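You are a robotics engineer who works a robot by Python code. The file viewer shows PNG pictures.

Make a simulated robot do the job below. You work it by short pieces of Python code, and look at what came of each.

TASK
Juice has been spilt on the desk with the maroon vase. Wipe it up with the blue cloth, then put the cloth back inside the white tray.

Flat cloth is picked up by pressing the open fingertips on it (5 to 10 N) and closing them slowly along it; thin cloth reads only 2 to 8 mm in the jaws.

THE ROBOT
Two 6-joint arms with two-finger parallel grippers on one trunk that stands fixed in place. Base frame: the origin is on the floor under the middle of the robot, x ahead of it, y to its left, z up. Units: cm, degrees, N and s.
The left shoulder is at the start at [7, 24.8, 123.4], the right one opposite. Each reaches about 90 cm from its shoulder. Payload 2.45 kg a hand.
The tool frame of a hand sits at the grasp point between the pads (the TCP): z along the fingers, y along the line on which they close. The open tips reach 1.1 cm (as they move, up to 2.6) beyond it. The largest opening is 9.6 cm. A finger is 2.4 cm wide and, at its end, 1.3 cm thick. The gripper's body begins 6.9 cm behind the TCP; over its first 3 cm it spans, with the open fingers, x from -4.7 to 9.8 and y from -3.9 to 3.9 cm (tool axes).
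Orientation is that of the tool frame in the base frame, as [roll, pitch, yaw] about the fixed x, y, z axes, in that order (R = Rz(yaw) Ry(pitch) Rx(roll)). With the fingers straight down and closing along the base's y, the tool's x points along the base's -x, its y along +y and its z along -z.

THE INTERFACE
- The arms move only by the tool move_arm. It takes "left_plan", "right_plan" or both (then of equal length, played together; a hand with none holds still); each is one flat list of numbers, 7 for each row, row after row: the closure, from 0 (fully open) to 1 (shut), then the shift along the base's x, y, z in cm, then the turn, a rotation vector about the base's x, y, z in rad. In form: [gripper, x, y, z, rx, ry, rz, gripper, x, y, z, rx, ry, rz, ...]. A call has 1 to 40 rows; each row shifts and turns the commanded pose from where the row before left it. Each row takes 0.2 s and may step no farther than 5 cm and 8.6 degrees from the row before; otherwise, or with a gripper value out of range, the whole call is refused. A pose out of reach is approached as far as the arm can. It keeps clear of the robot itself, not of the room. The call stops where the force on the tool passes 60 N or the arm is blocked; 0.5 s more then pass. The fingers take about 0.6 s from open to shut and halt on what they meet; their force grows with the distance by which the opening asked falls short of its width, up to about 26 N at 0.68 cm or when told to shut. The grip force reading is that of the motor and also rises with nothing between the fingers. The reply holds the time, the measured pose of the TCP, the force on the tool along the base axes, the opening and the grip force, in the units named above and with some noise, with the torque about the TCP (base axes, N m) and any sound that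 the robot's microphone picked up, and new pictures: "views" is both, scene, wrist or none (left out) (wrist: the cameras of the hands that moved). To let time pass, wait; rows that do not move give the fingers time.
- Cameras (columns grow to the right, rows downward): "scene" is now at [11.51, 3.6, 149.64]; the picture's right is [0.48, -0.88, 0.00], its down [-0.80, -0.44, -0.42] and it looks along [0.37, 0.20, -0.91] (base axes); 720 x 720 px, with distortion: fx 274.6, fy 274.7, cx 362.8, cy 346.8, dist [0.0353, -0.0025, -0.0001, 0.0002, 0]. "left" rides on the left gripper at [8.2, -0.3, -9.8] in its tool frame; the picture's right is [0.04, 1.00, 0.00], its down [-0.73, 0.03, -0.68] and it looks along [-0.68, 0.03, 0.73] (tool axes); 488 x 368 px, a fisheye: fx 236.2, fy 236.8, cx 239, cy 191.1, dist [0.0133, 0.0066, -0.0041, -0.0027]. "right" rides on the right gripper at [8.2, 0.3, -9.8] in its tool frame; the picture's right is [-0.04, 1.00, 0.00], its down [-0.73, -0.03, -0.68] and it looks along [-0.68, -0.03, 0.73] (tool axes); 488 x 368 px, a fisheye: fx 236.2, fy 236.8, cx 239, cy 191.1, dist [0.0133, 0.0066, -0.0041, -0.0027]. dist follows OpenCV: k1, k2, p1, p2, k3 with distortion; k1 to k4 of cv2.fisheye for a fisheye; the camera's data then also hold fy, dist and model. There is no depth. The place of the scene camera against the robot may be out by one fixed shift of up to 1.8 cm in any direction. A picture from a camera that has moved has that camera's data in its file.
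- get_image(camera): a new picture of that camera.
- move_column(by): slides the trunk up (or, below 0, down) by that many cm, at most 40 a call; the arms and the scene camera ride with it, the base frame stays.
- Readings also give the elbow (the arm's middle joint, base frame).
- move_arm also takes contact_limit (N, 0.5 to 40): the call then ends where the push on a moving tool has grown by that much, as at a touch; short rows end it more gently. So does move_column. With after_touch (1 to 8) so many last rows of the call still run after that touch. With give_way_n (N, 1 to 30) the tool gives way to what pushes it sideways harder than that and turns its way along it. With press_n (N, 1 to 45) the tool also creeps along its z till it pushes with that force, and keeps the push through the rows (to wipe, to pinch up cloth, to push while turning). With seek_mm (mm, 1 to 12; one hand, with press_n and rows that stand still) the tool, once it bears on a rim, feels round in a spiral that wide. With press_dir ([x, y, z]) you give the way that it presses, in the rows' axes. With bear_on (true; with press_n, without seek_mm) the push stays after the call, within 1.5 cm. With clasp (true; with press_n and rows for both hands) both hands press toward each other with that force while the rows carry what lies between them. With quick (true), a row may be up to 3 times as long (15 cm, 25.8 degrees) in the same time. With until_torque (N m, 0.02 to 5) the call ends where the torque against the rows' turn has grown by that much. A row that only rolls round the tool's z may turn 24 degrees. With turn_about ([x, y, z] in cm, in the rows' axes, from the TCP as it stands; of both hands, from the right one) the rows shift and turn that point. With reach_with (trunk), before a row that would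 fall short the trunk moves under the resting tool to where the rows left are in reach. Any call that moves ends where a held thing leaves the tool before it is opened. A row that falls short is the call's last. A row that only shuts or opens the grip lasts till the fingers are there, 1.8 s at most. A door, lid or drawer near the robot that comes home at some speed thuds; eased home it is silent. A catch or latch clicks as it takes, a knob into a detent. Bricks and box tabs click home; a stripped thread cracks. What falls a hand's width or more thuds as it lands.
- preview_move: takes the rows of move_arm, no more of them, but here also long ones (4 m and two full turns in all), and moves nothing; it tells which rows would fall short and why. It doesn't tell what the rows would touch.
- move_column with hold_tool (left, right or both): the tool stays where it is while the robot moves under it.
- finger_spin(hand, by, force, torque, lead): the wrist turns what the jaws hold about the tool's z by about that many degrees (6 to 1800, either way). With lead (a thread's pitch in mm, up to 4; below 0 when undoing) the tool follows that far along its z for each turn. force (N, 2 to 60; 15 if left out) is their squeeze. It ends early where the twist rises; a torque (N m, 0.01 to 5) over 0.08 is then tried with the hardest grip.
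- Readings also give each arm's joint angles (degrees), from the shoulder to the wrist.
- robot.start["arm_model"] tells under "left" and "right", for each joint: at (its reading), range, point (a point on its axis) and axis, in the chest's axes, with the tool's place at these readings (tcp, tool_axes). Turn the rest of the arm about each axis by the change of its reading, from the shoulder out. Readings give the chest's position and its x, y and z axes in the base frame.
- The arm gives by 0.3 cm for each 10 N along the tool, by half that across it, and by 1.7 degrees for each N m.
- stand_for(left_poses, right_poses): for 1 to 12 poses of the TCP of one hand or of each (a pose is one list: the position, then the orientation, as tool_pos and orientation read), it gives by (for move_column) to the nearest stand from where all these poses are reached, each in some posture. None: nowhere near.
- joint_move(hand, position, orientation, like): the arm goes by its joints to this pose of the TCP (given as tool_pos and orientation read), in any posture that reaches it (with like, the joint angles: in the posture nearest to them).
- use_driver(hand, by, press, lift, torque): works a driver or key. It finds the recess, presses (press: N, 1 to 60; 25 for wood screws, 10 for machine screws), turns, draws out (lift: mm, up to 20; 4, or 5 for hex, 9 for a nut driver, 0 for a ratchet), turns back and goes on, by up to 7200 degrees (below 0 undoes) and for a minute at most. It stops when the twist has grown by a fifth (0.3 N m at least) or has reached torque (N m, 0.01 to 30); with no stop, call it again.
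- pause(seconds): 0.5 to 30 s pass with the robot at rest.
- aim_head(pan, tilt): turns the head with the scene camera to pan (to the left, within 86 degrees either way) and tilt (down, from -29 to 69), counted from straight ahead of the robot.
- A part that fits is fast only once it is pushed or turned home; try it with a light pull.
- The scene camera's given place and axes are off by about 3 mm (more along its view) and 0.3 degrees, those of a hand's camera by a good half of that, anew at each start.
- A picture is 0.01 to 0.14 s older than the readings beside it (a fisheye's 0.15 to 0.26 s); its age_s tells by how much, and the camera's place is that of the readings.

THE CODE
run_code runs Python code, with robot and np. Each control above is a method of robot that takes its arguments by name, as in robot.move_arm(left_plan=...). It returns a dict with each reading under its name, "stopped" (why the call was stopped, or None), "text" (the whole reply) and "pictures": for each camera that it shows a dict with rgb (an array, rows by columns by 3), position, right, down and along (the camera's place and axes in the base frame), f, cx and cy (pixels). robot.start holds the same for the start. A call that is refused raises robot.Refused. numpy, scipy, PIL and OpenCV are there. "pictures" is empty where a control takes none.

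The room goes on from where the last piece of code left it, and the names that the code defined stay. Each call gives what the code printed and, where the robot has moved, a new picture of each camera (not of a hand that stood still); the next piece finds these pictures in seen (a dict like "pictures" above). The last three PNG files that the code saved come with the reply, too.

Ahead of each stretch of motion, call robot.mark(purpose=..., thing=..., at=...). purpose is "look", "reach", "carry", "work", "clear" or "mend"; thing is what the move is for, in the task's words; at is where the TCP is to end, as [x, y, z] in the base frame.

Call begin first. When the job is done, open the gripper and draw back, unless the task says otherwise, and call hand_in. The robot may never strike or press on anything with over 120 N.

Request:
begin()

```text
The code runs in /workdir/runs/start0.
t: 0.0
left_tool_pos: [40.08, 50.78, 101.83]
left_orientation: [179.9, -0.1, -180.0]
left_wrist_force: [-0.3, -0.6, 0.1]
left_wrist_torque: [-0.03, -0.02, 0.02]
left_opening: 9.58
left_gripper_force: 0.2
left_joint angles: [170.2, 79.2, 0.0, 117.1, -85.0, -76.3, 27.5]
left_elbow: [11.15, 61.85, 129.82]
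right_tool_pos: [66.01, -9.64, 101.01]
right_orientation: [-179.9, -0.1, 179.9]
right_wrist_force: [0.0, -0.2, -0.2]
right_wrist_torque: [0.01, 0.0, 0.02]
right_opening: 9.6
right_gripper_force: 0.1
right_joint angles: [120.2, -16.6, 0.0, 67.9, 10.6, -51.5, 7.8]
right_elbow: [40.0, -14.09, 138.6]
trunk travel left (down, up): [-71.8, 12.2]
chest position: [0.41, 0.25, 123.32]
chest axes: [[1.0, 0.0, -0.0036], [0.0, 1.0, -0.0022], [0.0036, 0.0022, 1.0]]
head pan, tilt: [28.6, 65.1]
at 0 s; pictures: scene, right, left
```

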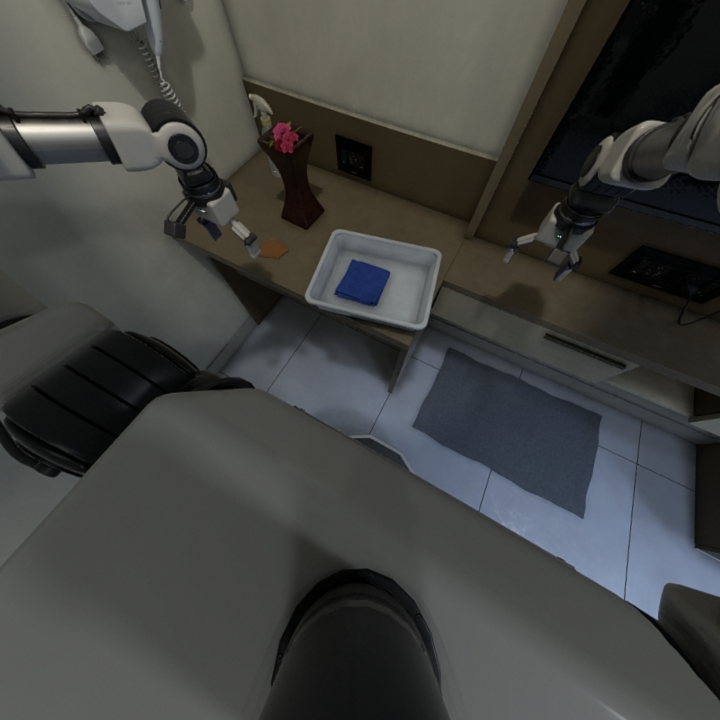

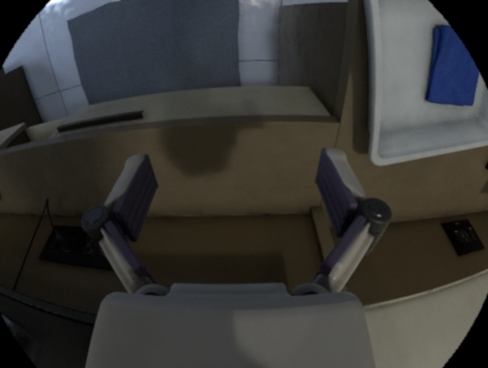

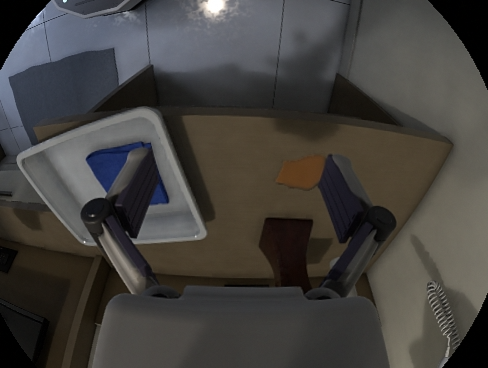

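```python
import numpy as np, cv2
from PIL import Image
P=robot.start['pictures']
for k,p in P.items():
    print(k,{a:(b if a!='rgb' else b.shape) for a,b in p.items()})
print(robot.start.keys())
print(robot.start['arm_model'])
def crop(p,x0,y0,x1,y1,s,name,gain=1.0):
    im=p['rgb'][y0:y1,x0:x1].astype(float)*gain
    im=np.clip(im,0,255).astype(np.uint8)
    im=cv2.resize(im,None,fx=s,fy=s,interpolation=cv2.INTER_CUBIC)
    Image.fromarray(im).save(name)
crop(P['scene'],150,80,470,400,3,'a.png',1.5)
crop(P['left'],0,0,488,368,2,'b.png',1.5)
```

```text
scene {'position': array([ 11.51,   3.6 , 149.64]), 'right': array([ 4.791e-01, -8.777e-01,  3.000e-04]), 'down': array([-0.7979, -0.4356, -0.4167]), 'along': array([ 0.3659,  0.1995, -0.909 ]), 'f': 274.6, 'cx': 362.8, 'cy': 346.8, 'fy': 274.7, 'dist': array([ 0.0353, -0.0025, -0.0001,  0.0002,  0.    ]), 'model': 'radial', 'age_s': 0.029, 'rgb': (720, 720, 3)}
right {'position': array([ 57.91,  -9.22, 110.9 ]), 'right': array([ 4.180e-02,  9.991e-01, -8.000e-04]), 'down': array([ 0.7341, -0.0302,  0.6784]), 'along': array([ 0.6777, -0.029 , -0.7347]), 'f': 236.2, 'cx': 239.0, 'cy': 191.1, 'fy': 236.8, 'dist': array([ 0.0133,  0.0066, -0.0041, -0.0027]), 'model': 'fisheye', 'age_s': 0.207, 'rgb': (368, 488, 3)}
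left {'position': array([ 31.81,  50.38, 111.76]), 'right': array([-4.040e-02,  9.992e-01,  1.000e-04]), 'down': array([0.734 , 0.0297, 0.6786]), 'along': array([ 0.6779,  0.0274, -0.7346]), 'f': 236.2, 'cx': 239.0, 'cy': 191.1, 'fy': 236.8, 'dist': array([ 0.0133,  0.0066, -0.0041, -0.0027]), 'model': 'fisheye', 'age_s': 0.221, 'rgb': (368, 488, 3)}
dict_keys(['stopped', 'text', 't', 'left_tool_pos', 'left_orientation', 'left_wrist_force', 'left_wrist_torque', 'left_opening', 'left_gripper_force', 'left_joint angles', 'left_elbow', 'right_tool_pos', 'right_orientation', 'right_wrist_force', 'right_wrist_torque', 'right_opening', 'right_gripper_force', 'right_joint angles', 'right_elbow', 'trunk travel left (down, up)', 'chest position', 'chest axes', 'head pan, tilt', 'pictures', 'arm_model'])
{'left': {'at': [170.18, 79.2, 0.0, 117.09, -85.02, -76.26, 27.46], 'range': [[-66.0, 170.0], [-23.0, 147.0], [0.0, 0.0], [2.0, 144.0], [-164.0, 164.0], [-115.0, 115.0], [-172.0, 172.0]], 'point': [[6.56, 17.32, 0.09], [6.56, 24.55, 0.1], [6.91, 35.62, 2.21], [10.79, 61.45, 6.61], [20.87, 59.7, 4.56], [39.14, 50.25, -0.39], [39.18, 50.27, -5.89]], 'axis': [[0.0, -1.0, -0.0022], [-0.9859, -0.0004, 0.1671], [0.0, 0.0, 0.0], [-0.1641, 0.1896, -0.9681], [-0.8635, 0.4469, 0.2339], [-0.4609, -0.8874, -0.0061], [-0.0061, -0.0037, 1.0]], 'slides': [False, False, False, False, False, False, False], 'tcp': [39.27, 50.32, -21.05], 'tool_axes': [[-1.0, -0.0002, -0.0061], [-0.0002, 1.0, 0.0037], [0.0061, 0.0037, -1.0]]}, 'right': {'at': [120.19, -16.62, 0.0, 67.94, 10.62, -51.53, 7.84], 'range': [[-66.0, 170.0], [-23.0, 147.0], [0.0, 0.0], [2.0, 144.0], [-164.0, 164.0], [-115.0, 115.0], [-172.0, 172.0]], 'point': [[6.56, -17.87, 0.01], [6.56, -25.1, -0.01], [15.88, -21.89, 5.47], [39.19, -14.39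, 15.56], [48.73, -12.49, 11.82], [65.23, -10.18, -1.24], [65.26, -10.16, -6.74]], 'axis': [[0.0, -1.0, -0.0022], [0.506, 0.0019, -0.8625], [0.0, 0.0, 0.0], [-0.2467, 0.9586, -0.1426], [0.7794, 0.1088, -0.617], [0.1363, -0.9907, -0.0025], [0.0062, 0.0034, -1.0]], 'slides': [False, False, False, False, False, False, False], 'tcp': [65.36, -10.11, -21.9], 'tool_axes': [[-1.0, 0.0001, -0.0062], [0.0001, 1.0, 0.0034], [0.0062, 0.0034, -1.0]]}}
at 0 s; pictures: a.png, b.png
```

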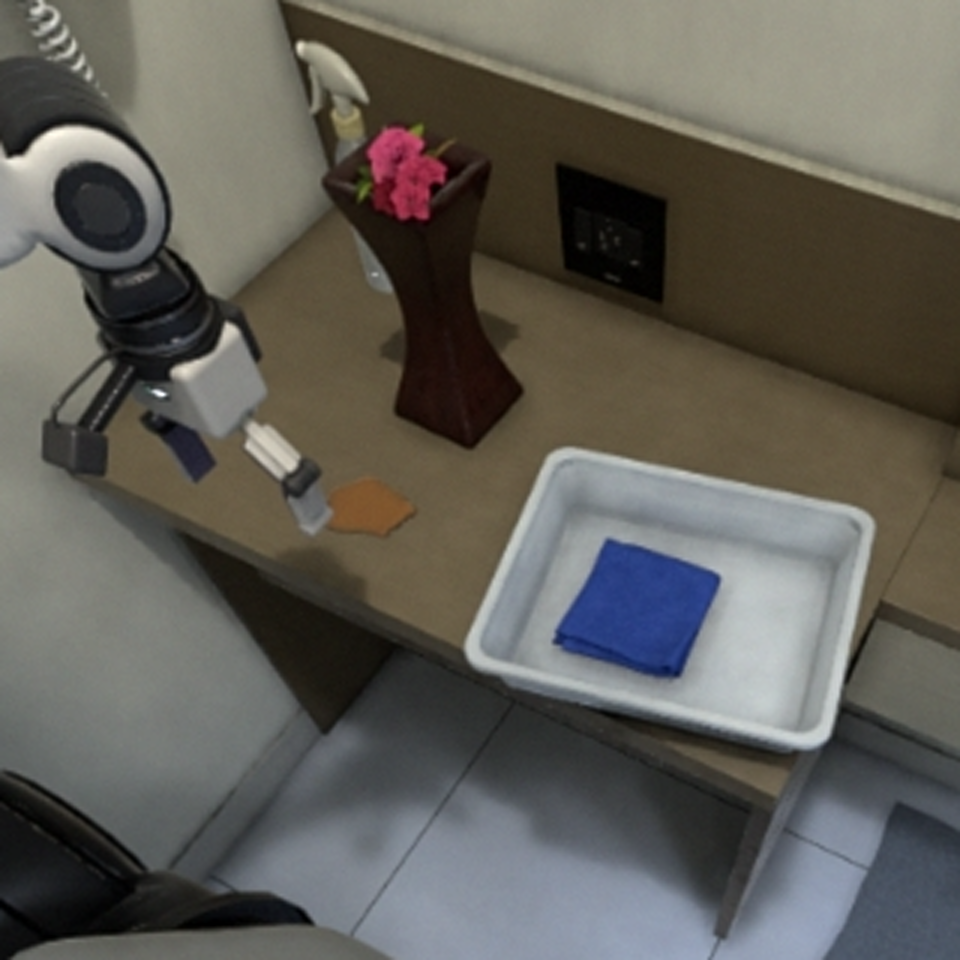

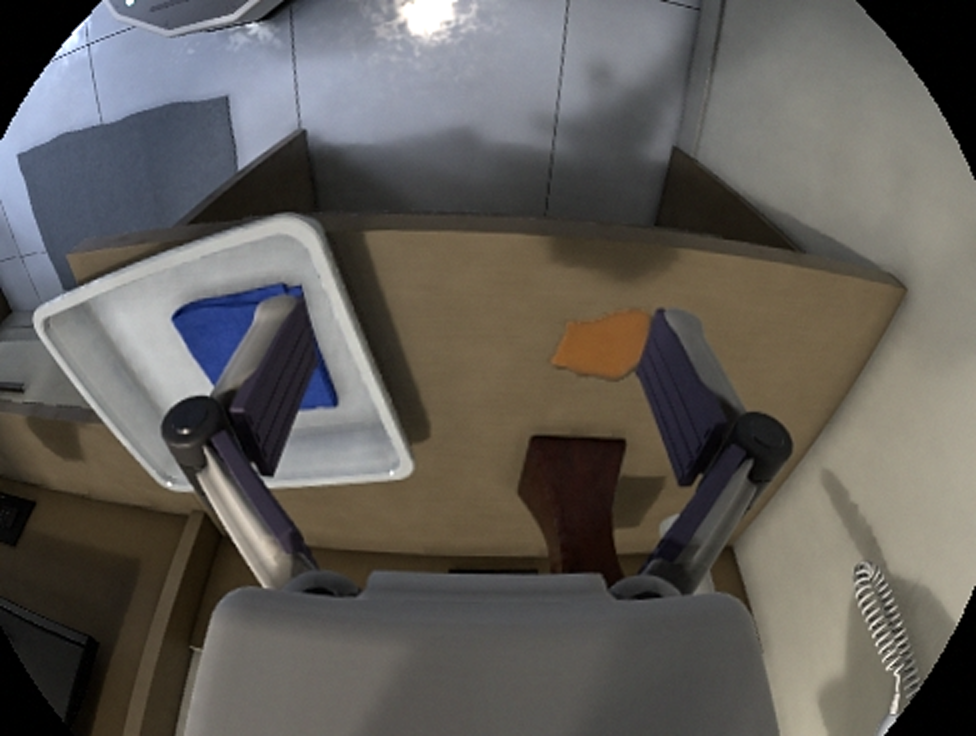

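```python
def ray(p,u,v):
    K=np.array([[p['f'],0,p['cx']],[0,p['fy'],p['cy']],[0,0,1.]])
    pt=np.array([[[u,v]]],float)
    if p['model']=='fisheye':
        xd=(u-p['cx'])/p['f']; yd=(v-p['cy'])/p['fy']; rd=np.hypot(xd,yd); th=rd
        k=p['dist']
        for i in range(30):
            th=rd/(1+k[0]*th**2+k[1]*th**4+k[2]*th**6+k[3]*th**8)
        d=np.array([np.sin(th)*xd/max(rd,1e-9),np.sin(th)*yd/max(rd,1e-9),np.cos(th)])
    else:
        n=cv2.undistortPointsIter(pt,K,np.array(p['dist']),None,None,(3,100,1e-9))[0,0]
        d=np.array([n[0],n[1],1.])
    w=d[0]*p['right']+d[1]*p['down']+d[2]*p['along']
    return np.array(p['position'],float),w/np.linalg.norm(w)
def proj(p,X):
    d=np.array(X,float)-p['position']
    c=np.array([d@p['right'],d@p['down'],d@p['along']])
    k=p['dist']
    if p['model']=='fisheye':
        r=np.hypot(c[0],c[1]); th=np.arctan2(r,c[2]); td=th*(1+k[0]*th**2+k[1]*th**4+k[2]*th**6+k[3]*th**8)
        return np.array([p['cx']+p['f']*td*c[0]/r,p['cy']+p['fy']*td*c[1]/r])
    x,y=c[0]/c[2],c[1]/c[2]; r2=x*x+y*y; s=1+k[0]*r2+k[1]*r2*r2+k[4]*r2**3
    return np.array([p['cx']+p['f']*(x*s+2*k[2]*x*y+k[3]*(r2+2*x*x)),p['cy']+p['fy']*(y*s+k[2]*(r2+2*y*y)+2*k[3]*x*y)])
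def tri(*obs):
    A=np.zeros((3,3));b=np.zeros(3);R=[]
    for p,u,v in obs:
        o,d=ray(p,u,v);M=np.eye(3)-np.outer(d,d);A+=M;b+=M@o;R.append((o,M))
    X=np.linalg.solve(A,b)
    return X.round(2),[round(float(np.linalg.norm(M@(X-o))),2) for o,M in R]
def onz(p,u,v,z):
    o,d=ray(p,u,v);return (o+d*(z-o[2])/d[2]).round(2)
def grid(p,x0,y0,x1,y1,s,name,gain=1.0,step=10):
    im=np.clip(p['rgb'][y0:y1,x0:x1].astype(float)*gain,0,255).astype(np.uint8)
    im=cv2.resize(im,None,fx=s,fy=s,interpolation=cv2.INTER_CUBIC)
    for x in range((x0//step+1)*step,x1,step):
        X=int((x-x0+.5)*s); cv2.line(im,(X,0),(X,8),(255,255,0),1); 
        if x%(2*step)==0: cv2.putText(im,str(x),(X-12,20),0,0.4,(255,255,0),1)
    for y in range((y0//step+1)*step,y1,step):
        Y=int((y-y0+.5)*s); cv2.line(im,(0,Y),(8,Y),(255,255,0),1)
        if y%(2*step)==0: cv2.putText(im,str(y),(10,Y+4),0,0.4,(255,255,0),1)
    Image.fromarray(im).save(name)
S,L,Rr=P['scene'],P['left'],P['right']
def sc(x,y): return (S,150+(x+.5)/3-.5,80+(y+.5)/3-.5)
def lf(x,y): return (L,(x+.5)/2-.5,(y+.5)/2-.5)
print('vase front right',tri(sc(471,448),lf(531,436)))
print('vase front left',tri(sc(395,410),lf(626,439)))
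print('vase back right',tri(sc(524,392),lf(518,490)))
print('spill right tip',tri(sc(415,511),lf(551,362)))
print('spill front right',tri(sc(387,535),lf(568,322)))
print('desk front left',tri(sc(75,478),lf(906,289)))
print('desk front right',tri(sc(781,797),lf(68,256)))
print('cloth near-left',tri(sc(556,640),lf(301,286)))
print('cloth near-right',tri(sc(680,676),lf(173,319)))
print('cloth far-left',tri(sc(609,540),lf(337,406)))
print('tray near-left',tri(sc(469,662),lf(312,216)))
print('tray far-left',tri(sc(556,450),lf(412,473)))
print('tray near-right',tri(sc(825,742),lf(36,316)))
print('tray far-right',tri(sc(872,514),lf(170,489)))
grid(S,290,210,460,345,6,'a.png',1.4)
grid(Rr,340,0,488,180,5,'b.png',1.5)
grid(L,0,90,240,260,4,'c.png',1.5)
```

```text
vase front right (array([69.8 , 57.61, 79.1 ]), [0.29, 0.29])
vase front left (array([70.36, 68.56, 79.09]), [0.46, 0.46])
vase back right (array([81.13, 57.48, 78.38]), [0.36, 0.36])
spill right tip (array([59.18, 58.12, 79.04]), [0.01, 0.01])
spill front right (array([55.03, 59.1 , 78.63]), [0.08, 0.08])
desk front left (array([42.85, 86.67, 85.19]), [1.03, 1.03])
desk front right (array([48.17,  7.74, 76.24]), [0.03, 0.03])
cloth near-left (array([52.39, 35.9 , 78.01]), [0.09, 0.09])
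cloth near-right (array([54.42, 22.2 , 79.19]), [0.3, 0.3])
cloth far-left (array([66.14, 37.23, 78.82]), [0.07, 0.07])
tray near-left (array([43.63, 39.76, 82.89]), [0.14, 0.14])
tray far-left (array([69.57, 45.44, 84.47]), [0.22, 0.22])
tray near-right (array([51.64,  6.14, 82.67]), [0.28, 0.28])
tray far-right (array([78.42, 12.54, 83.45]), [0.23, 0.23])
at 0 s; pictures: a.png, b.png, c.png
```

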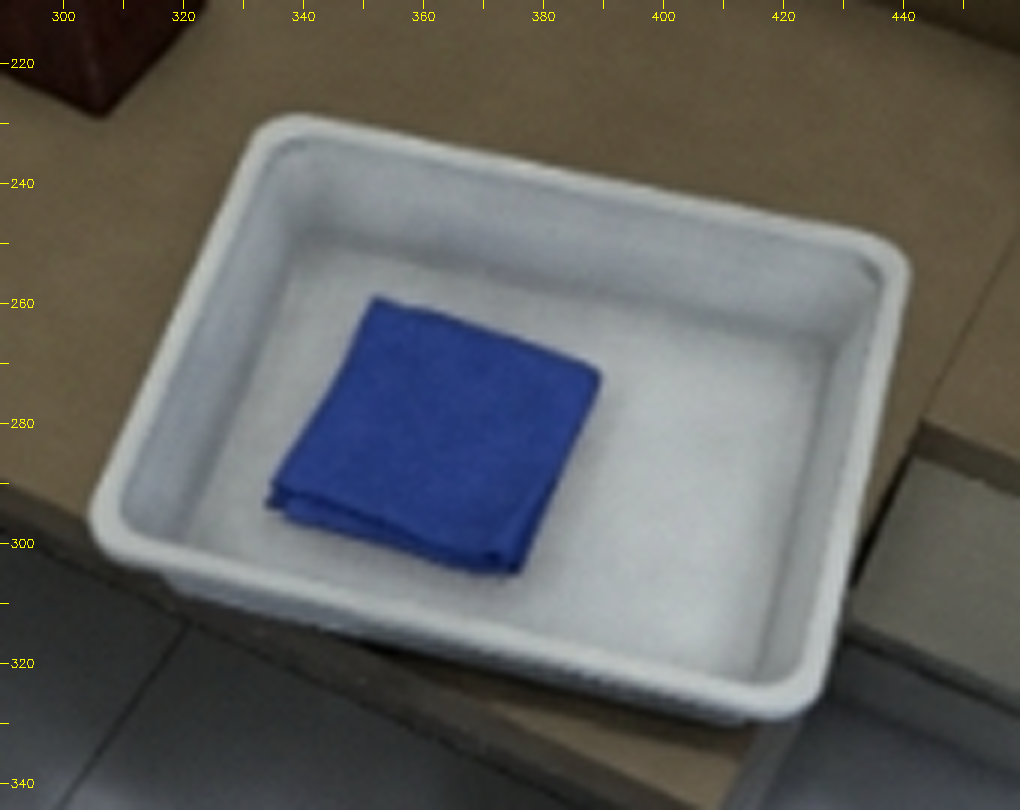

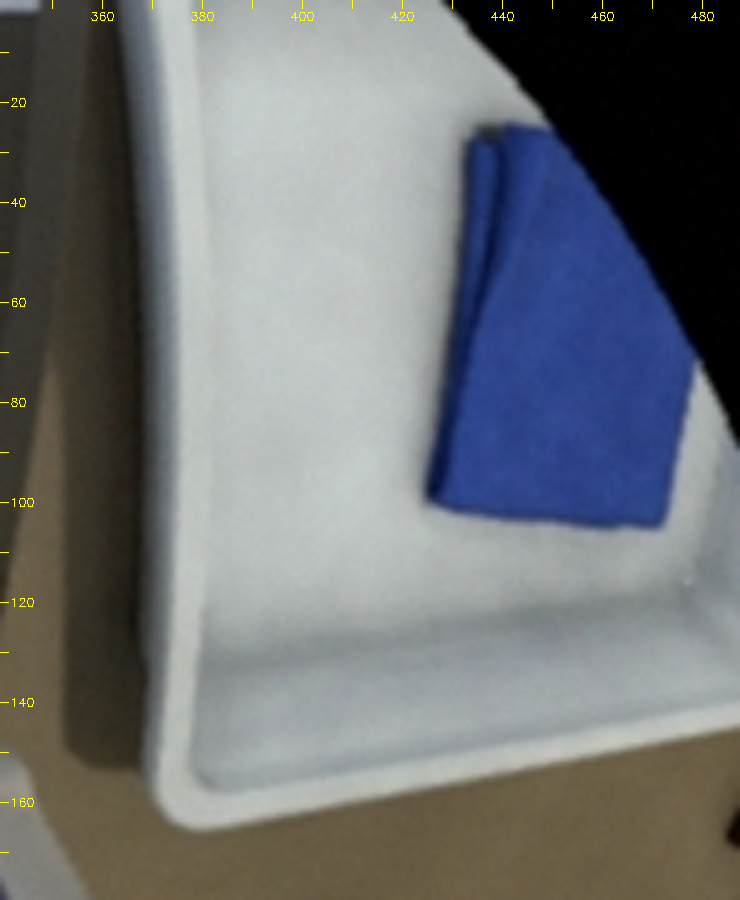

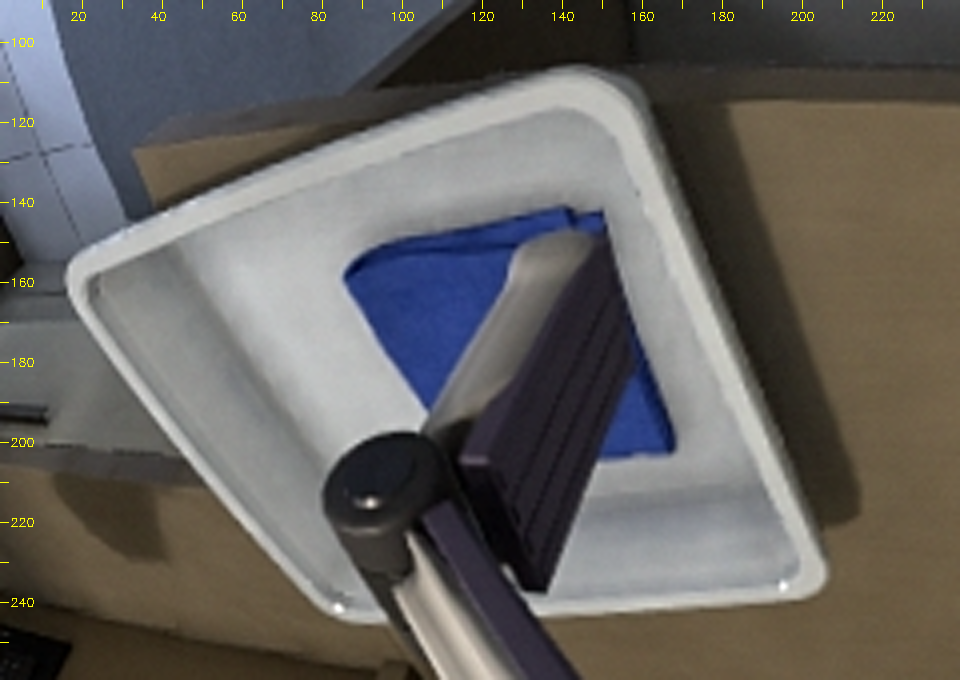

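```python
print('far-left LR',tri((L,168,202.5),(Rr,472,104.5)),'SR',tri((S,352,258.8),(Rr,472,104.5)),'SL',tri((S,352,258.8),(L,168,202.5)))
print('near-right LR',tri((L,85.5,158),(Rr,440,25)),'SR',tri((S,376,304),(Rr,434,26)))
print('far-right SR',tri((S,389.5,271),(Rr,426,99.5)))
print('tray far right LR',tri((L,84,243),(Rr,374,163)),tri((S,439.5,251.5),(Rr,374,163)))
for z in (76,77,78,79):
    print(z)
    print(' cloth S',[onz(S,u,v,z+1)[:2] for u,v in [(352,258.8),(389.5,271),(376,305),(334,293.5)]])
    print(' cloth L',[onz(L,u,v,z+1)[:2] for u,v in [(168,202.5),(85.5,158),(150.5,142.5)]])
    print(' cloth R',[onz(Rr,u,v,z+1)[:2] for u,v in [(472,104.5),(426,99.5),(434,26)]])
    print(' desk edge L',[onz(*lf(u,v),z)[:2] for u,v in [(68,256),(350,230),(600,236),(906,289),(735,545),(450,555)]])
    print(' desk edge S',[onz(*sc(u,v),z)[:2] for u,v in [(781,797),(400,615),(200,528),(100,472),(330,208),(600,290)]])
    print(' vase L',[onz(*lf(u,v),z)[:2] for u,v in [(531,436),(626,439),(518,490)]])
    print(' vase S',[onz(*sc(u,v),z)[:2] for u,v in [(471,448),(395,410),(524,392)]])
grid(S,235,85,340,270,5,'a.png',1.6)
grid(L,250,130,380,300,5,'b.png',1.5)
```

```text
far-left LR (array([66.99, 36.78, 77.81]), [0.02, 0.02]) SR (array([67.46, 38.29, 77.01]), [0.32, 0.32]) SL (array([65.86, 37.33, 79.21]), [0.21, 0.21])
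near-right LR (array([54.81, 21.49, 78.6 ]), [0.08, 0.08]) SR (array([55.45, 22.67, 76.5 ]), [0.57, 0.57])
far-right SR (array([69.16, 24.85, 76.32]), [0.59, 0.59])
tray far right LR (array([78.58, 11.81, 82.75]), [0.01, 0.01]) (array([79.77, 12.9 , 81.67]), [0.33, 0.33])
76
 cloth S [array([67.84, 38.51]), array([69.29, 25.02]), array([55.34, 22.8 ]), array([52.75, 36.55])]
 cloth L [array([67.85, 36.46]), array([56.01, 20.12]), array([52.84, 35.54])]
 cloth R [array([67.19, 37.88]), array([68.47, 23.57]), array([55.19, 21.59])]
 desk edge L [array([48.32,  7.43]), array([48.03, 40.35]), array([47.78, 61.18]), array([ 48.19, 100.31]), array([104.2 , 101.48]), array([103.84,  48.55])]
 desk edge S [array([48.25,  7.75]), array([48.27, 53.41]), array([47.24, 80.25]), array([48.14, 95.87]), array([101.52, 102.86]), array([105.22,  60.8 ])]
 vase L [array([72.96, 58.14]), array([73.31, 69.86]), array([84.03, 57.77])]
 vase S [array([72.72, 60.25]), array([73.48, 71.94]), array([83.92, 59.66])]
77
 cloth S [array([67.06, 38.03]), array([68.49, 24.73]), array([54.73, 22.54]), array([52.18, 36.1 ])]
 cloth L [array([66.82, 36.86]), array([55.32, 20.99]), array([52.23, 35.97])]
 cloth R [array([66.92, 36.49]), array([68.15, 22.6 ]), array([55.27, 20.68])]
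 desk edge L [array([47.86,  8.64]), array([47.58, 40.63]), array([47.33, 60.88]), array([47.73, 98.91]), array([102.17, 100.06]), array([101.83,  48.6 ])]
 desk edge S [array([47.75,  7.7 ]), array([47.77, 52.74]), array([46.75, 79.21]), array([47.64, 94.61]), array([100.3 , 101.51]), array([103.95,  60.02])]
 vase L [array([71.81, 57.92]), array([72.15, 69.32]), array([82.57, 57.56])]
 vase S [array([71.89, 59.48]), array([72.63, 71.01]), array([82.94, 58.89])]
78
 cloth S [array([66.29, 37.55]), array([67.7 , 24.43]), array([54.13, 22.28]), array([51.62, 35.65])]
 cloth L [array([65.78, 37.26]), array([54.62, 21.86]), array([51.63, 36.39])]
 cloth R [array([66.65, 35.1 ]), array([67.84, 21.63]), array([55.35, 19.77])]
 desk edge L [array([47.39,  9.84]), array([47.12, 40.91]), array([46.89, 60.58]), array([47.27, 97.52]), array([100.15,  98.63]), array([99.81, 48.66])]
 desk edge S [array([47.25,  7.64]), array([47.27, 52.06]), array([46.27, 78.17]), array([47.14, 93.36]), array([ 99.08, 100.17]), array([102.68,  59.25])]
 vase L [array([70.65, 57.71]), array([70.99, 68.77]), array([81.11, 57.35])]
 vase S [array([71.06, 58.71]), array([71.79, 70.08]), array([81.95, 58.13])]
79
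 cloth S [array([65.51, 37.07]), array([66.9 , 24.14]), array([53.53, 22.01]), array([51.05, 35.19])]
 cloth L [array([64.74, 37.66]), array([53.92, 22.73]), array([51.02, 36.82])]
 cloth R [array([66.37, 33.71]), array([67.53, 20.67]), array([55.43, 18.86])]
 desk edge L [array([46.93, 11.04]), array([46.67, 41.19]), array([46.44, 60.27]), array([46.81, 96.12]), array([98.12, 97.2 ]), array([97.8 , 48.71])]
 desk edge S [array([46.76,  7.58]), array([46.77, 51.38]), array([45.78, 77.13]), array([46.65, 92.11]), array([97.85, 98.82]), array([101.4 ,  58.47])]
 vase L [array([69.5 , 57.49]), array([69.83, 68.23]), array([79.65, 57.15])]
 vase S [array([70.22, 57.94]), array([70.95, 69.16]), array([80.97, 57.37])]
at 0 s; pictures: a.png, b.png
```

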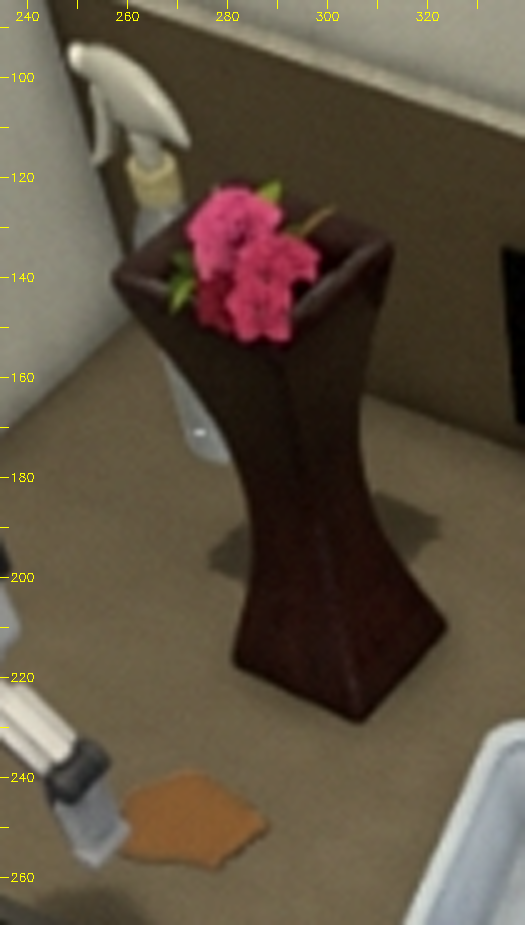

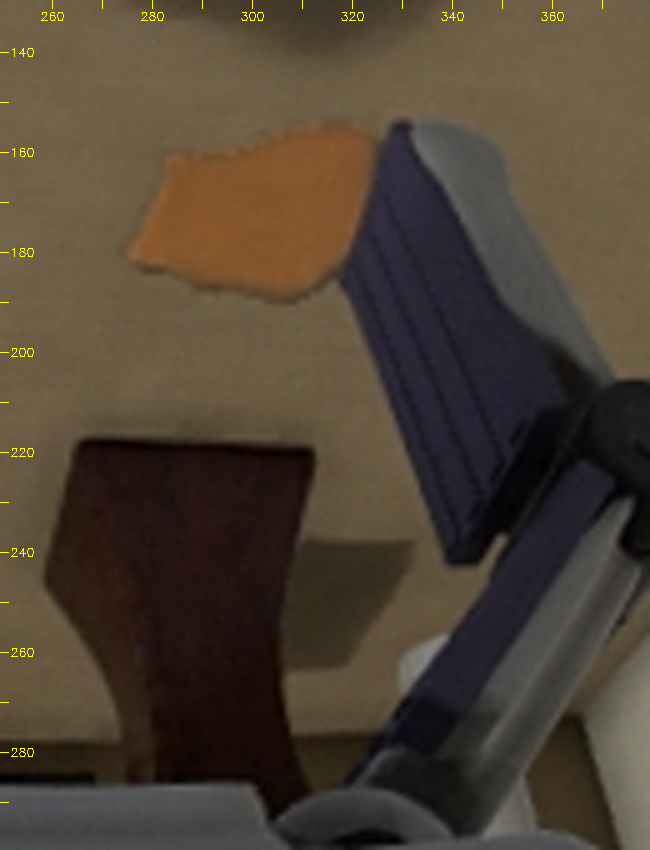

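```python
zd=76.8
print('spill L',[onz(L,u,v,zd)[:2] for u,v in [(275,181),(283,160.5),(298,160),(315,154),(325,157),(317,185),(307,190),(290,187)]])
print('spill S',[onz(S,u,v,zd)[:2] for u,v in [(288.5,250),(278,258),(260,256),(260,244),(273,238.5),(282,243)]])
for z in (100,104,108,112):
    print(z,[onz(S,u,v,z)[:2] for u,v in [(257,140),(313,134),(289,153)]])
O=[180,0,187]
poses=[[60.5,29.5,78,180,0,187],[59,54,78,180,0,187],[59,74,78,180,0,187],[59,74,92,180,0,187],[60,45,100,180,0,187]]
print(robot.stand_for(left_poses=poses)['text'])
print(robot.stand_for(left_poses=[[59,64,78,180,0,187]])['text'])
r=robot.preview_move(left_plan=[0,20.4,-21.3,-10,0,0,0.12, 0,0,0,-13.8,0,0,0, 1,0,0,20,0,0,0, 1,-1.5,25,0,0,0,0, 1,0,0,-20,0,0,0, 1,0,10,0,0,0,0,1,0,10,0,0,0,0])
print(r['text'])
```

```text
spill L [array([61.11, 58.6 ]), array([56.16, 59.41]), array([55.88, 62.21]), array([54.32, 65.18]), array([54.82, 67.31]), array([61.74, 67.5 ]), array([63.2 , 65.67]), array([62.54, 61.9 ])]
spill S [array([60.79, 59.71]), array([56.15, 60.78]), array([53.9, 66.6]), array([58.22, 69.87]), array([62.5 , 67.46]), array([62.32, 63.5 ])]
100 [array([75.16, 73.69]), array([85.73, 61.06]), array([74.87, 62.22])]
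104 [array([70.03, 68.05]), array([79.75, 56.43]), array([69.76, 57.5 ])]
108 [array([64.9, 62.4]), array([73.77, 51.8 ]), array([64.66, 52.78])]
112 [array([59.77, 56.75]), array([67.79, 47.17]), array([59.55, 48.05])]
by: None
by: -20.0
left hand would fall short: row 6, 7 (row 6: the arm is stretched; short by 0.7 cm and 0.0 degrees; no clear posture reaches the last pose from here; with reach_with the robot looks for a place from which the rows are in reach)
at 0 s; pictures: scene
```

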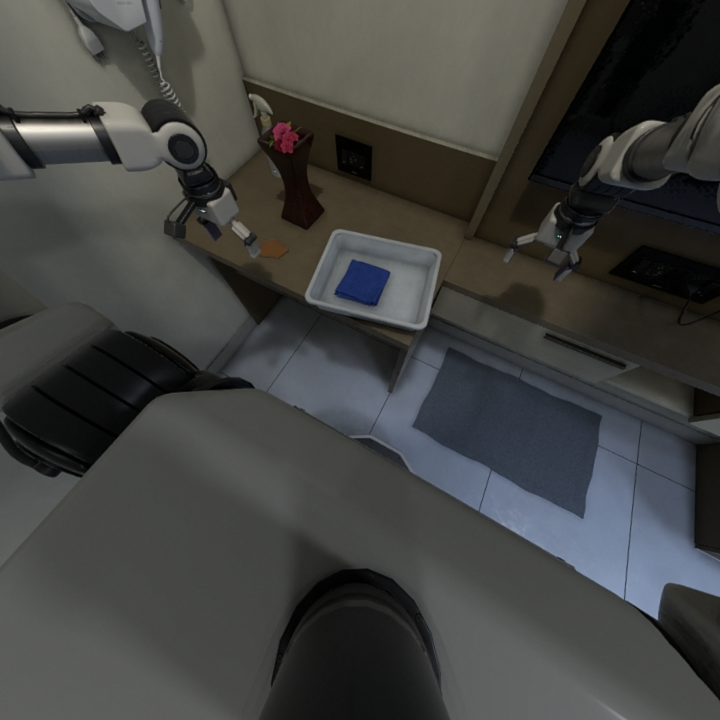

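```python
from scipy.spatial.transform import Rotation as Rot
from scipy.interpolate import CubicSpline
def Rof(o): return Rot.from_euler('xyz',o,degrees=True)
R0=Rof([180,0,180])
def Rt(yaw=0,fwd=0,left=0):
    # fwd: fingers point ahead, left: fingers point to the left
    return Rot.from_euler('z',yaw,degrees=True)*Rot.from_euler('y',-fwd,degrees=True)*Rot.from_euler('x',left,degrees=True)*R0
cur={'p':np.array(robot.start['left_tool_pos']),'R':Rof(robot.start['left_orientation']),'g':0.0}
def upd(r):
    cur['p']=np.array(r['left_tool_pos']);cur['R']=Rof(r['left_orientation'])
def path(pts,R1=None,g1=None,n=10,ease=True):
    pts=np.array([cur['p']]+[np.array(p,float) for p in pts])
    s=np.r_[0,np.cumsum(np.linalg.norm(np.diff(pts,axis=0),axis=1))];s/=s[-1]
    cs=CubicSpline(s,pts,bc_type='natural')
    t=np.linspace(0,1,n+1)
    if ease: t=0.4*t+0.6*(3*t*t-2*t**3)
    X=cs(t); rv=np.zeros(3) if R1 is None else (R1*cur['R'].inv()).as_rotvec()
    g0=cur['g']; g1=g0 if g1 is None else g1
    rows=[]
    for i in range(n):
        rows+= [float(g0+(g1-g0)*t[i+1])]+list(map(float,X[i+1]-X[i]))+list(map(float,rv*(t[i+1]-t[i])))
    return rows
def show(r):
    print({k:r[k] for k in ['t','stopped','left_tool_pos','left_orientation','left_wrist_force','left_wrist_torque','left_opening','left_gripper_force','left_elbow','left_joint angles','right_tool_pos','chest position'] if k in r})
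rows=path([[60.4,29.5,102.5]],Rt(7),0.2,n=9)
print(robot.preview_move(left_plan=rows)['text'])
robot.mark(purpose='reach',thing='blue cloth',at=[60.4,29.5,86.5])
r=robot.move_arm(left_plan=rows,views='both');cur['g']=0.2;upd(r);show(r)
P1=r['pictures']
r=robot.move_column(by=-16);upd(r);show(r)
```

```text
every row is in reach
{'t': 3.2, 'stopped': None, 'left_tool_pos': [60.17, 29.54, 102.64], 'left_orientation': [-179.7, 0.0, -172.9], 'left_wrist_force': [-1.1, -0.1, -0.3], 'left_wrist_torque': [0.01, 0.01, 0.02], 'left_opening': 7.63, 'left_gripper_force': 0.0, 'left_elbow': [37.18, 29.02, 145.59], 'left_joint angles': [130.9, 6.7, 0.0, 91.1, -6.5, -39.6, 7.0], 'right_tool_pos': [65.97, -9.64, 101.03], 'chest position': [0.62, 0.03, 123.42]}
{'t': 5.9, 'stopped': None, 'left_tool_pos': [60.09, 29.5, 86.58], 'left_orientation': [-179.7, -0.1, -172.9], 'left_wrist_force': [-0.3, -0.2, 0.0], 'left_wrist_torque': [0.01, -0.01, 0.02], 'left_opening': 7.63, 'left_gripper_force': 0.1, 'left_elbow': [37.44, 29.25, 129.51], 'left_joint angles': [130.6, 6.6, 0.0, 90.8, -6.4, -39.6, 7.0], 'right_tool_pos': [66.06, -9.66, 84.98], 'chest position': [0.46, 0.14, 107.49]}
at 6 s; pictures: scene, right, left
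```

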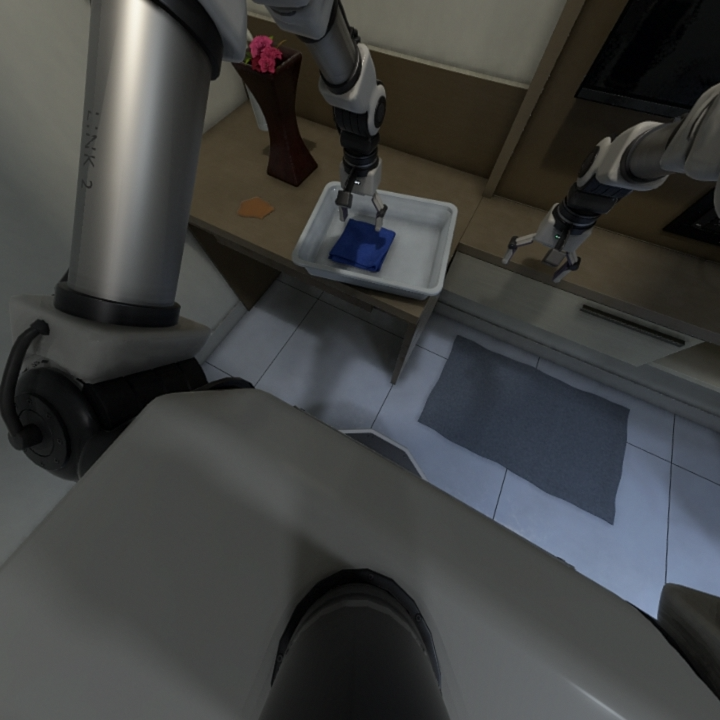

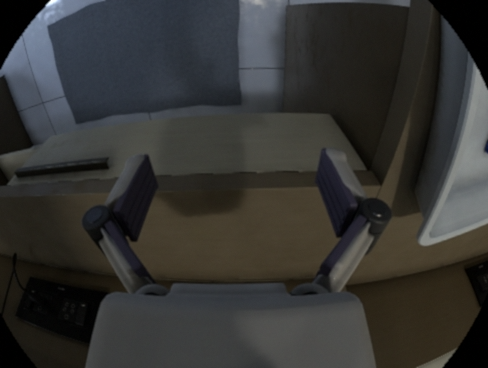

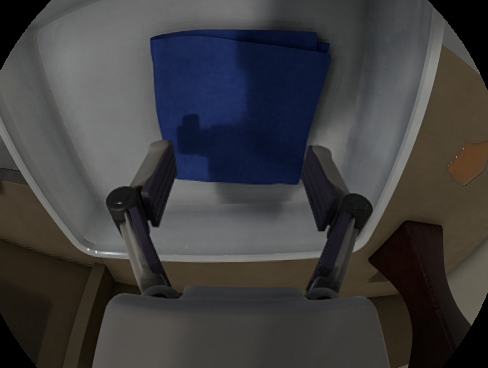

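```python
P2=dict(seen);L2=P2['left'];S2=P2['scene'];L1=P1['left']
grid(L2,130,10,350,200,4,'a.png',1.8)
grid(L1,170,20,330,150,6,'b.png',1.8)
grid(S2,180,20,340,260,4,'c.png',1.6)
for z in (77,78,79):
    print(z,[onz(L2,u,v,z)[:2] for u,v in [(150.5,38),(329,54),(299,184),(172,179)]])
print(tri((L2,299,184),(L,168,202.5),(Rr,472,104.5)))
print(tri((L2,150.5,38),(L,85.5,158),(Rr,440,25)))
print('vase',tri((L2,406,220.5),(L,265.3,217.7)),tri((L2,442,226),(L,312.5,219.3)),tri((L2,368,261),(L,258.7,244.7)))
```

```text
77 [array([54.67, 21.41]), array([53.63, 35.81]), array([67.61, 37.48]), array([69.25, 23.49])]
78 [array([54.54, 21.76]), array([53.55, 35.42]), array([66.81, 37.  ]), array([68.37, 23.74])]
79 [array([54.4 , 22.11]), array([53.47, 35.03]), array([66.02, 36.53]), array([67.49, 23.98])]
(array([66.95, 36.9 , 77.83]), [0.17, 0.1, 0.11])
(array([54.68, 21.71, 78.52]), [0.3, 0.26, 0.14])
vase (array([71.74, 57.93, 76.92]), [0.09, 0.09]) (array([72.31, 69.34, 76.83]), [0.04, 0.04]) (array([83.11, 57.6 , 76.8 ]), [0.16, 0.16])
at 6 s; pictures: a.png, b.png, c.png
```

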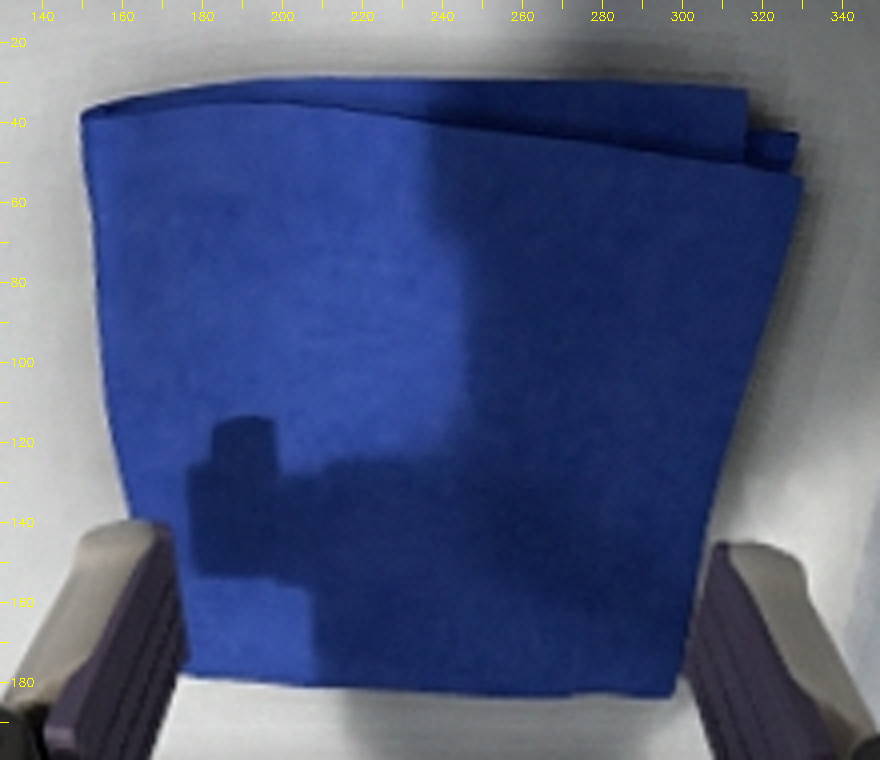

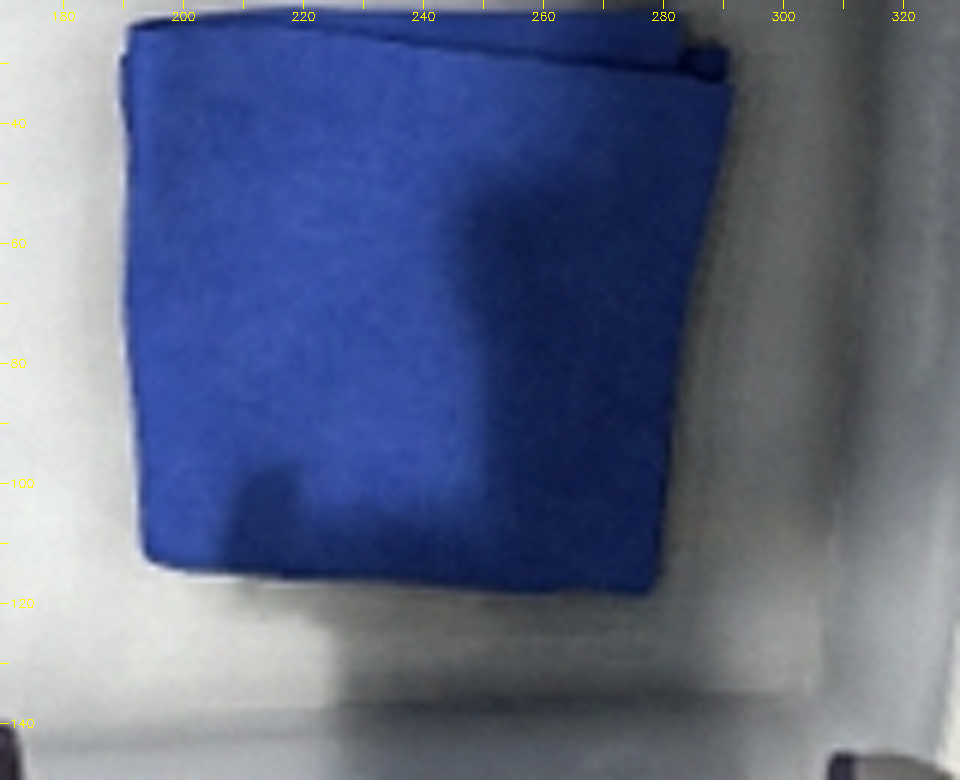

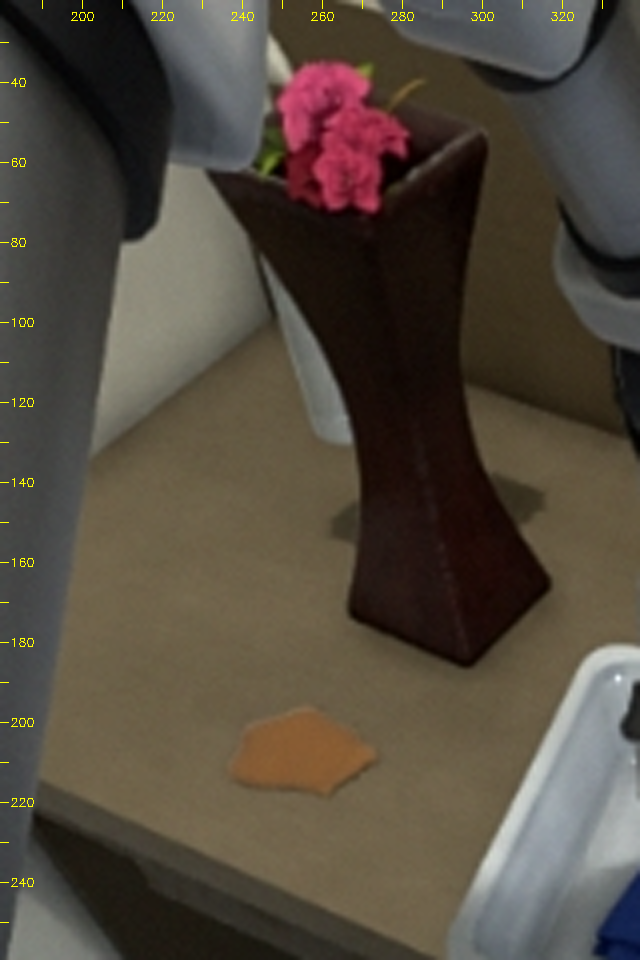

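```python
robot.mark(purpose='reach',thing='blue cloth',at=[60.7,29.5,79.3])
rows=[0.2,0.2,0,-1.5,0,0,0, 0.2,0.25,0,-1.8,0,0,0, 0.2,0.15,0,-1.5,0,0,0, 0.2,0,0,-0.8,0,0,0]+[0.2,0,0,-0.35,0,0,0]*8
r=robot.move_arm(left_plan=rows,contact_limit=4,views='none');upd(r);print(r['text'])
```

```text
t: 10.2
left_tool_pos: [60.85, 29.48, 79.09]
left_orientation: [-179.8, 0.0, -172.9]
left_wrist_force: [-0.9, 0.9, 2.8]
left_wrist_torque: [0.02, 0.02, -0.01]
left_opening: 7.63
left_gripper_force: 0.6
left_joint angles: [121.2, 6.3, 0.0, 87.7, -5.6, -33.3, 6.4]
left_elbow: [40.37, 28.98, 124.16]
right_tool_pos: [66.06, -9.68, 84.94]
right_orientation: [-179.9, -0.1, 179.9]
right_wrist_force: [-0.6, 0.9, 0.0]
right_wrist_torque: [0.02, 0.02, -0.01]
right_opening: 9.6
right_gripper_force: 0.1
right_joint angles: [120.2, -16.8, 0.0, 68.1, 10.6, -51.4, 8.0]
right_elbow: [40.07, -13.68, 123.04]
left joints allow a turn about the tool's z of: [180.0, -160.0]
trunk travel left (down, up): [-56.0, 28.0]
chest position: [0.46, 0.14, 107.49]
chest axes: [[1.0, 0.0, -0.0046], [0.0, 1.0, -0.0008], [0.0046, 0.0008, 1.0]]
head pan, tilt: [28.6, 65.1]
stopped in row 12 (left hand): the force on the tool changed by as much as was asked; the commanded pose now lies on the row's line, as far along as the tool got
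at 10 s; pictures: scene, left
```

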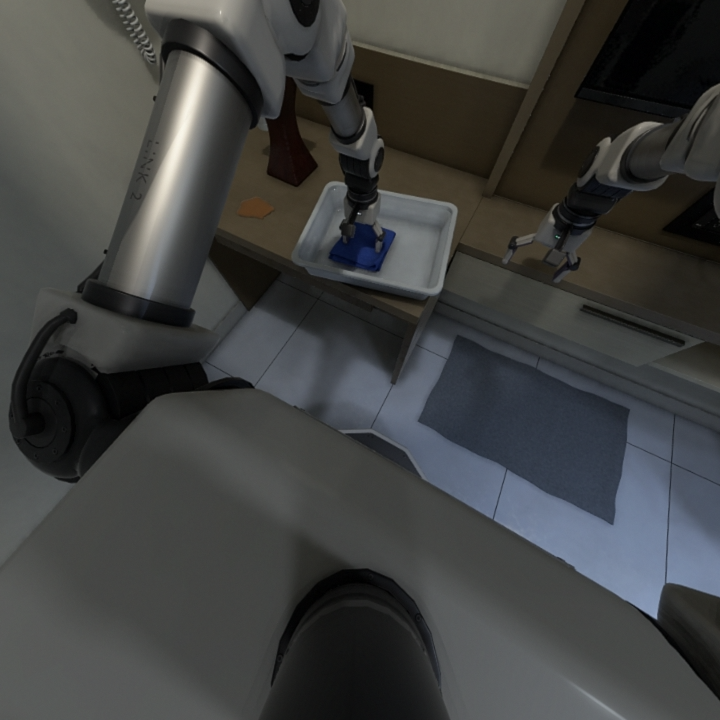

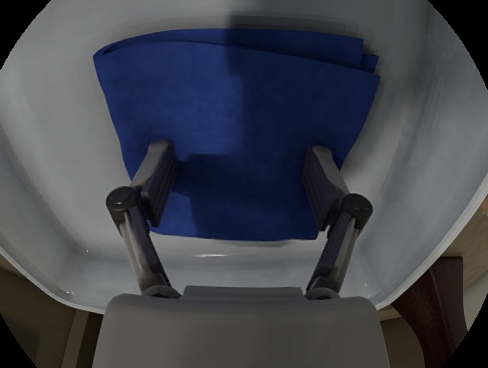

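```python
robot.mark(purpose='work',thing='blue cloth',at=[60.8,29.5,79.7])
rows=[0.2,0,0,0,0,0,0]*3
for g in np.linspace(0.2,1,17)[1:]: rows+=[float(g),0,0,0,0,0,0]
rows+=[1,0,0,0,0,0,0]*2
r=robot.move_arm(left_plan=rows,press_n=7.5,views='none');cur['g']=1.0;upd(r);print(r['text'])
```

```text
t: 14.8
left_tool_pos: [60.74, 29.48, 79.69]
left_orientation: [-179.7, 0.2, -172.8]
left_wrist_force: [0.1, -0.5, 7.7]
left_mean force: [0.06, 0.15, 8.88]
left_wrist_torque: [-0.01, 0.0, 0.0]
left_opening: 1.23
left_gripper_force: 22.5
left_joint angles: [121.9, 6.4, 0.0, 87.9, -5.7, -33.5, 6.4]
left_elbow: [40.29, 29.23, 124.66]
right_tool_pos: [66.03, -9.69, 84.98]
right_orientation: [-179.9, -0.1, 179.9]
right_wrist_force: [0.0, -0.4, 0.5]
right_mean force: [0.11, -0.07, 0.05]
right_wrist_torque: [-0.01, 0.02, 0.01]
right_opening: 9.6
right_gripper_force: 0.0
right_joint angles: [120.1, -16.9, 0.0, 68.0, 10.6, -51.4, 8.1]
right_elbow: [40.07, -13.68, 123.04]
left joints allow a turn about the tool's z of: [180.0, -160.0]
trunk travel left (down, up): [-56.0, 28.0]
chest position: [0.36, 0.12, 107.57]
chest axes: [[1.0, 0.0, -0.0039], [0.0, 1.0, -0.0004], [0.0039, 0.0004, 1.0]]
head pan, tilt: [28.6, 65.1]
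at 15 s; pictures: scene, left
```

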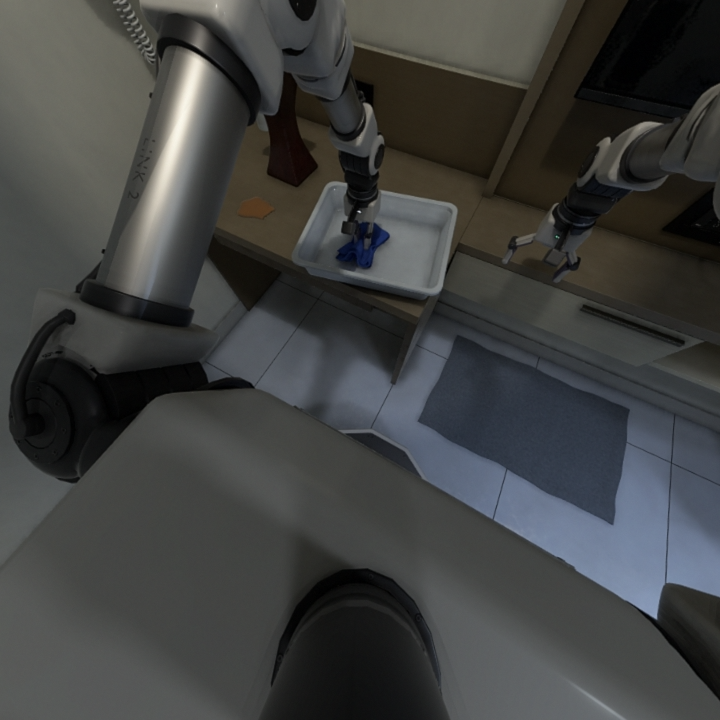

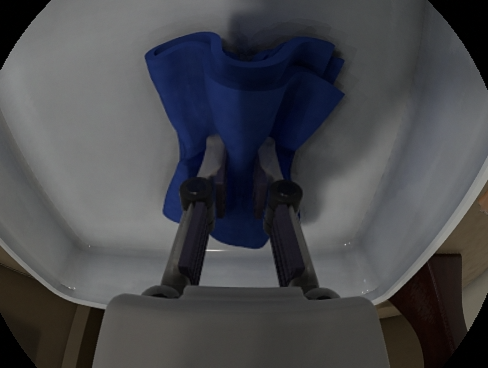

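```python
robot.mark(purpose='carry',thing='blue cloth',at=[59.8,33,93.5])
rows=path([[60.6,29.8,86],[59.8,33,93.5]],Rt(5,4,3),n=8)
r=robot.move_arm(left_plan=rows,views='both');upd(r);show(r)
P3=r['pictures']
grid(P3['scene'],280,120,440,290,5,'a.png',1.6)
grid(P3['right'],380,60,488,260,4,'b.png',1.6)if 'right' in P3 else None
```

```text
{'t': 16.9, 'stopped': None, 'left_tool_pos': [59.78, 32.95, 93.35], 'left_orientation': [176.7, 3.6, -175.3], 'left_wrist_force': [-0.9, -0.5, 0.7], 'left_wrist_torque': [-0.03, 0.01, 0.05], 'left_opening': 1.19, 'left_gripper_force': 22.1, 'left_elbow': [33.65, 31.46, 133.82], 'left_joint angles': [139.3, 10.0, 0.0, 93.1, -16.0, -42.7, 9.5], 'right_tool_pos': [66.07, -9.65, 84.95], 'chest position': [0.44, 0.16, 107.52]}
at 17 s; pictures: scene, left, a.png
```

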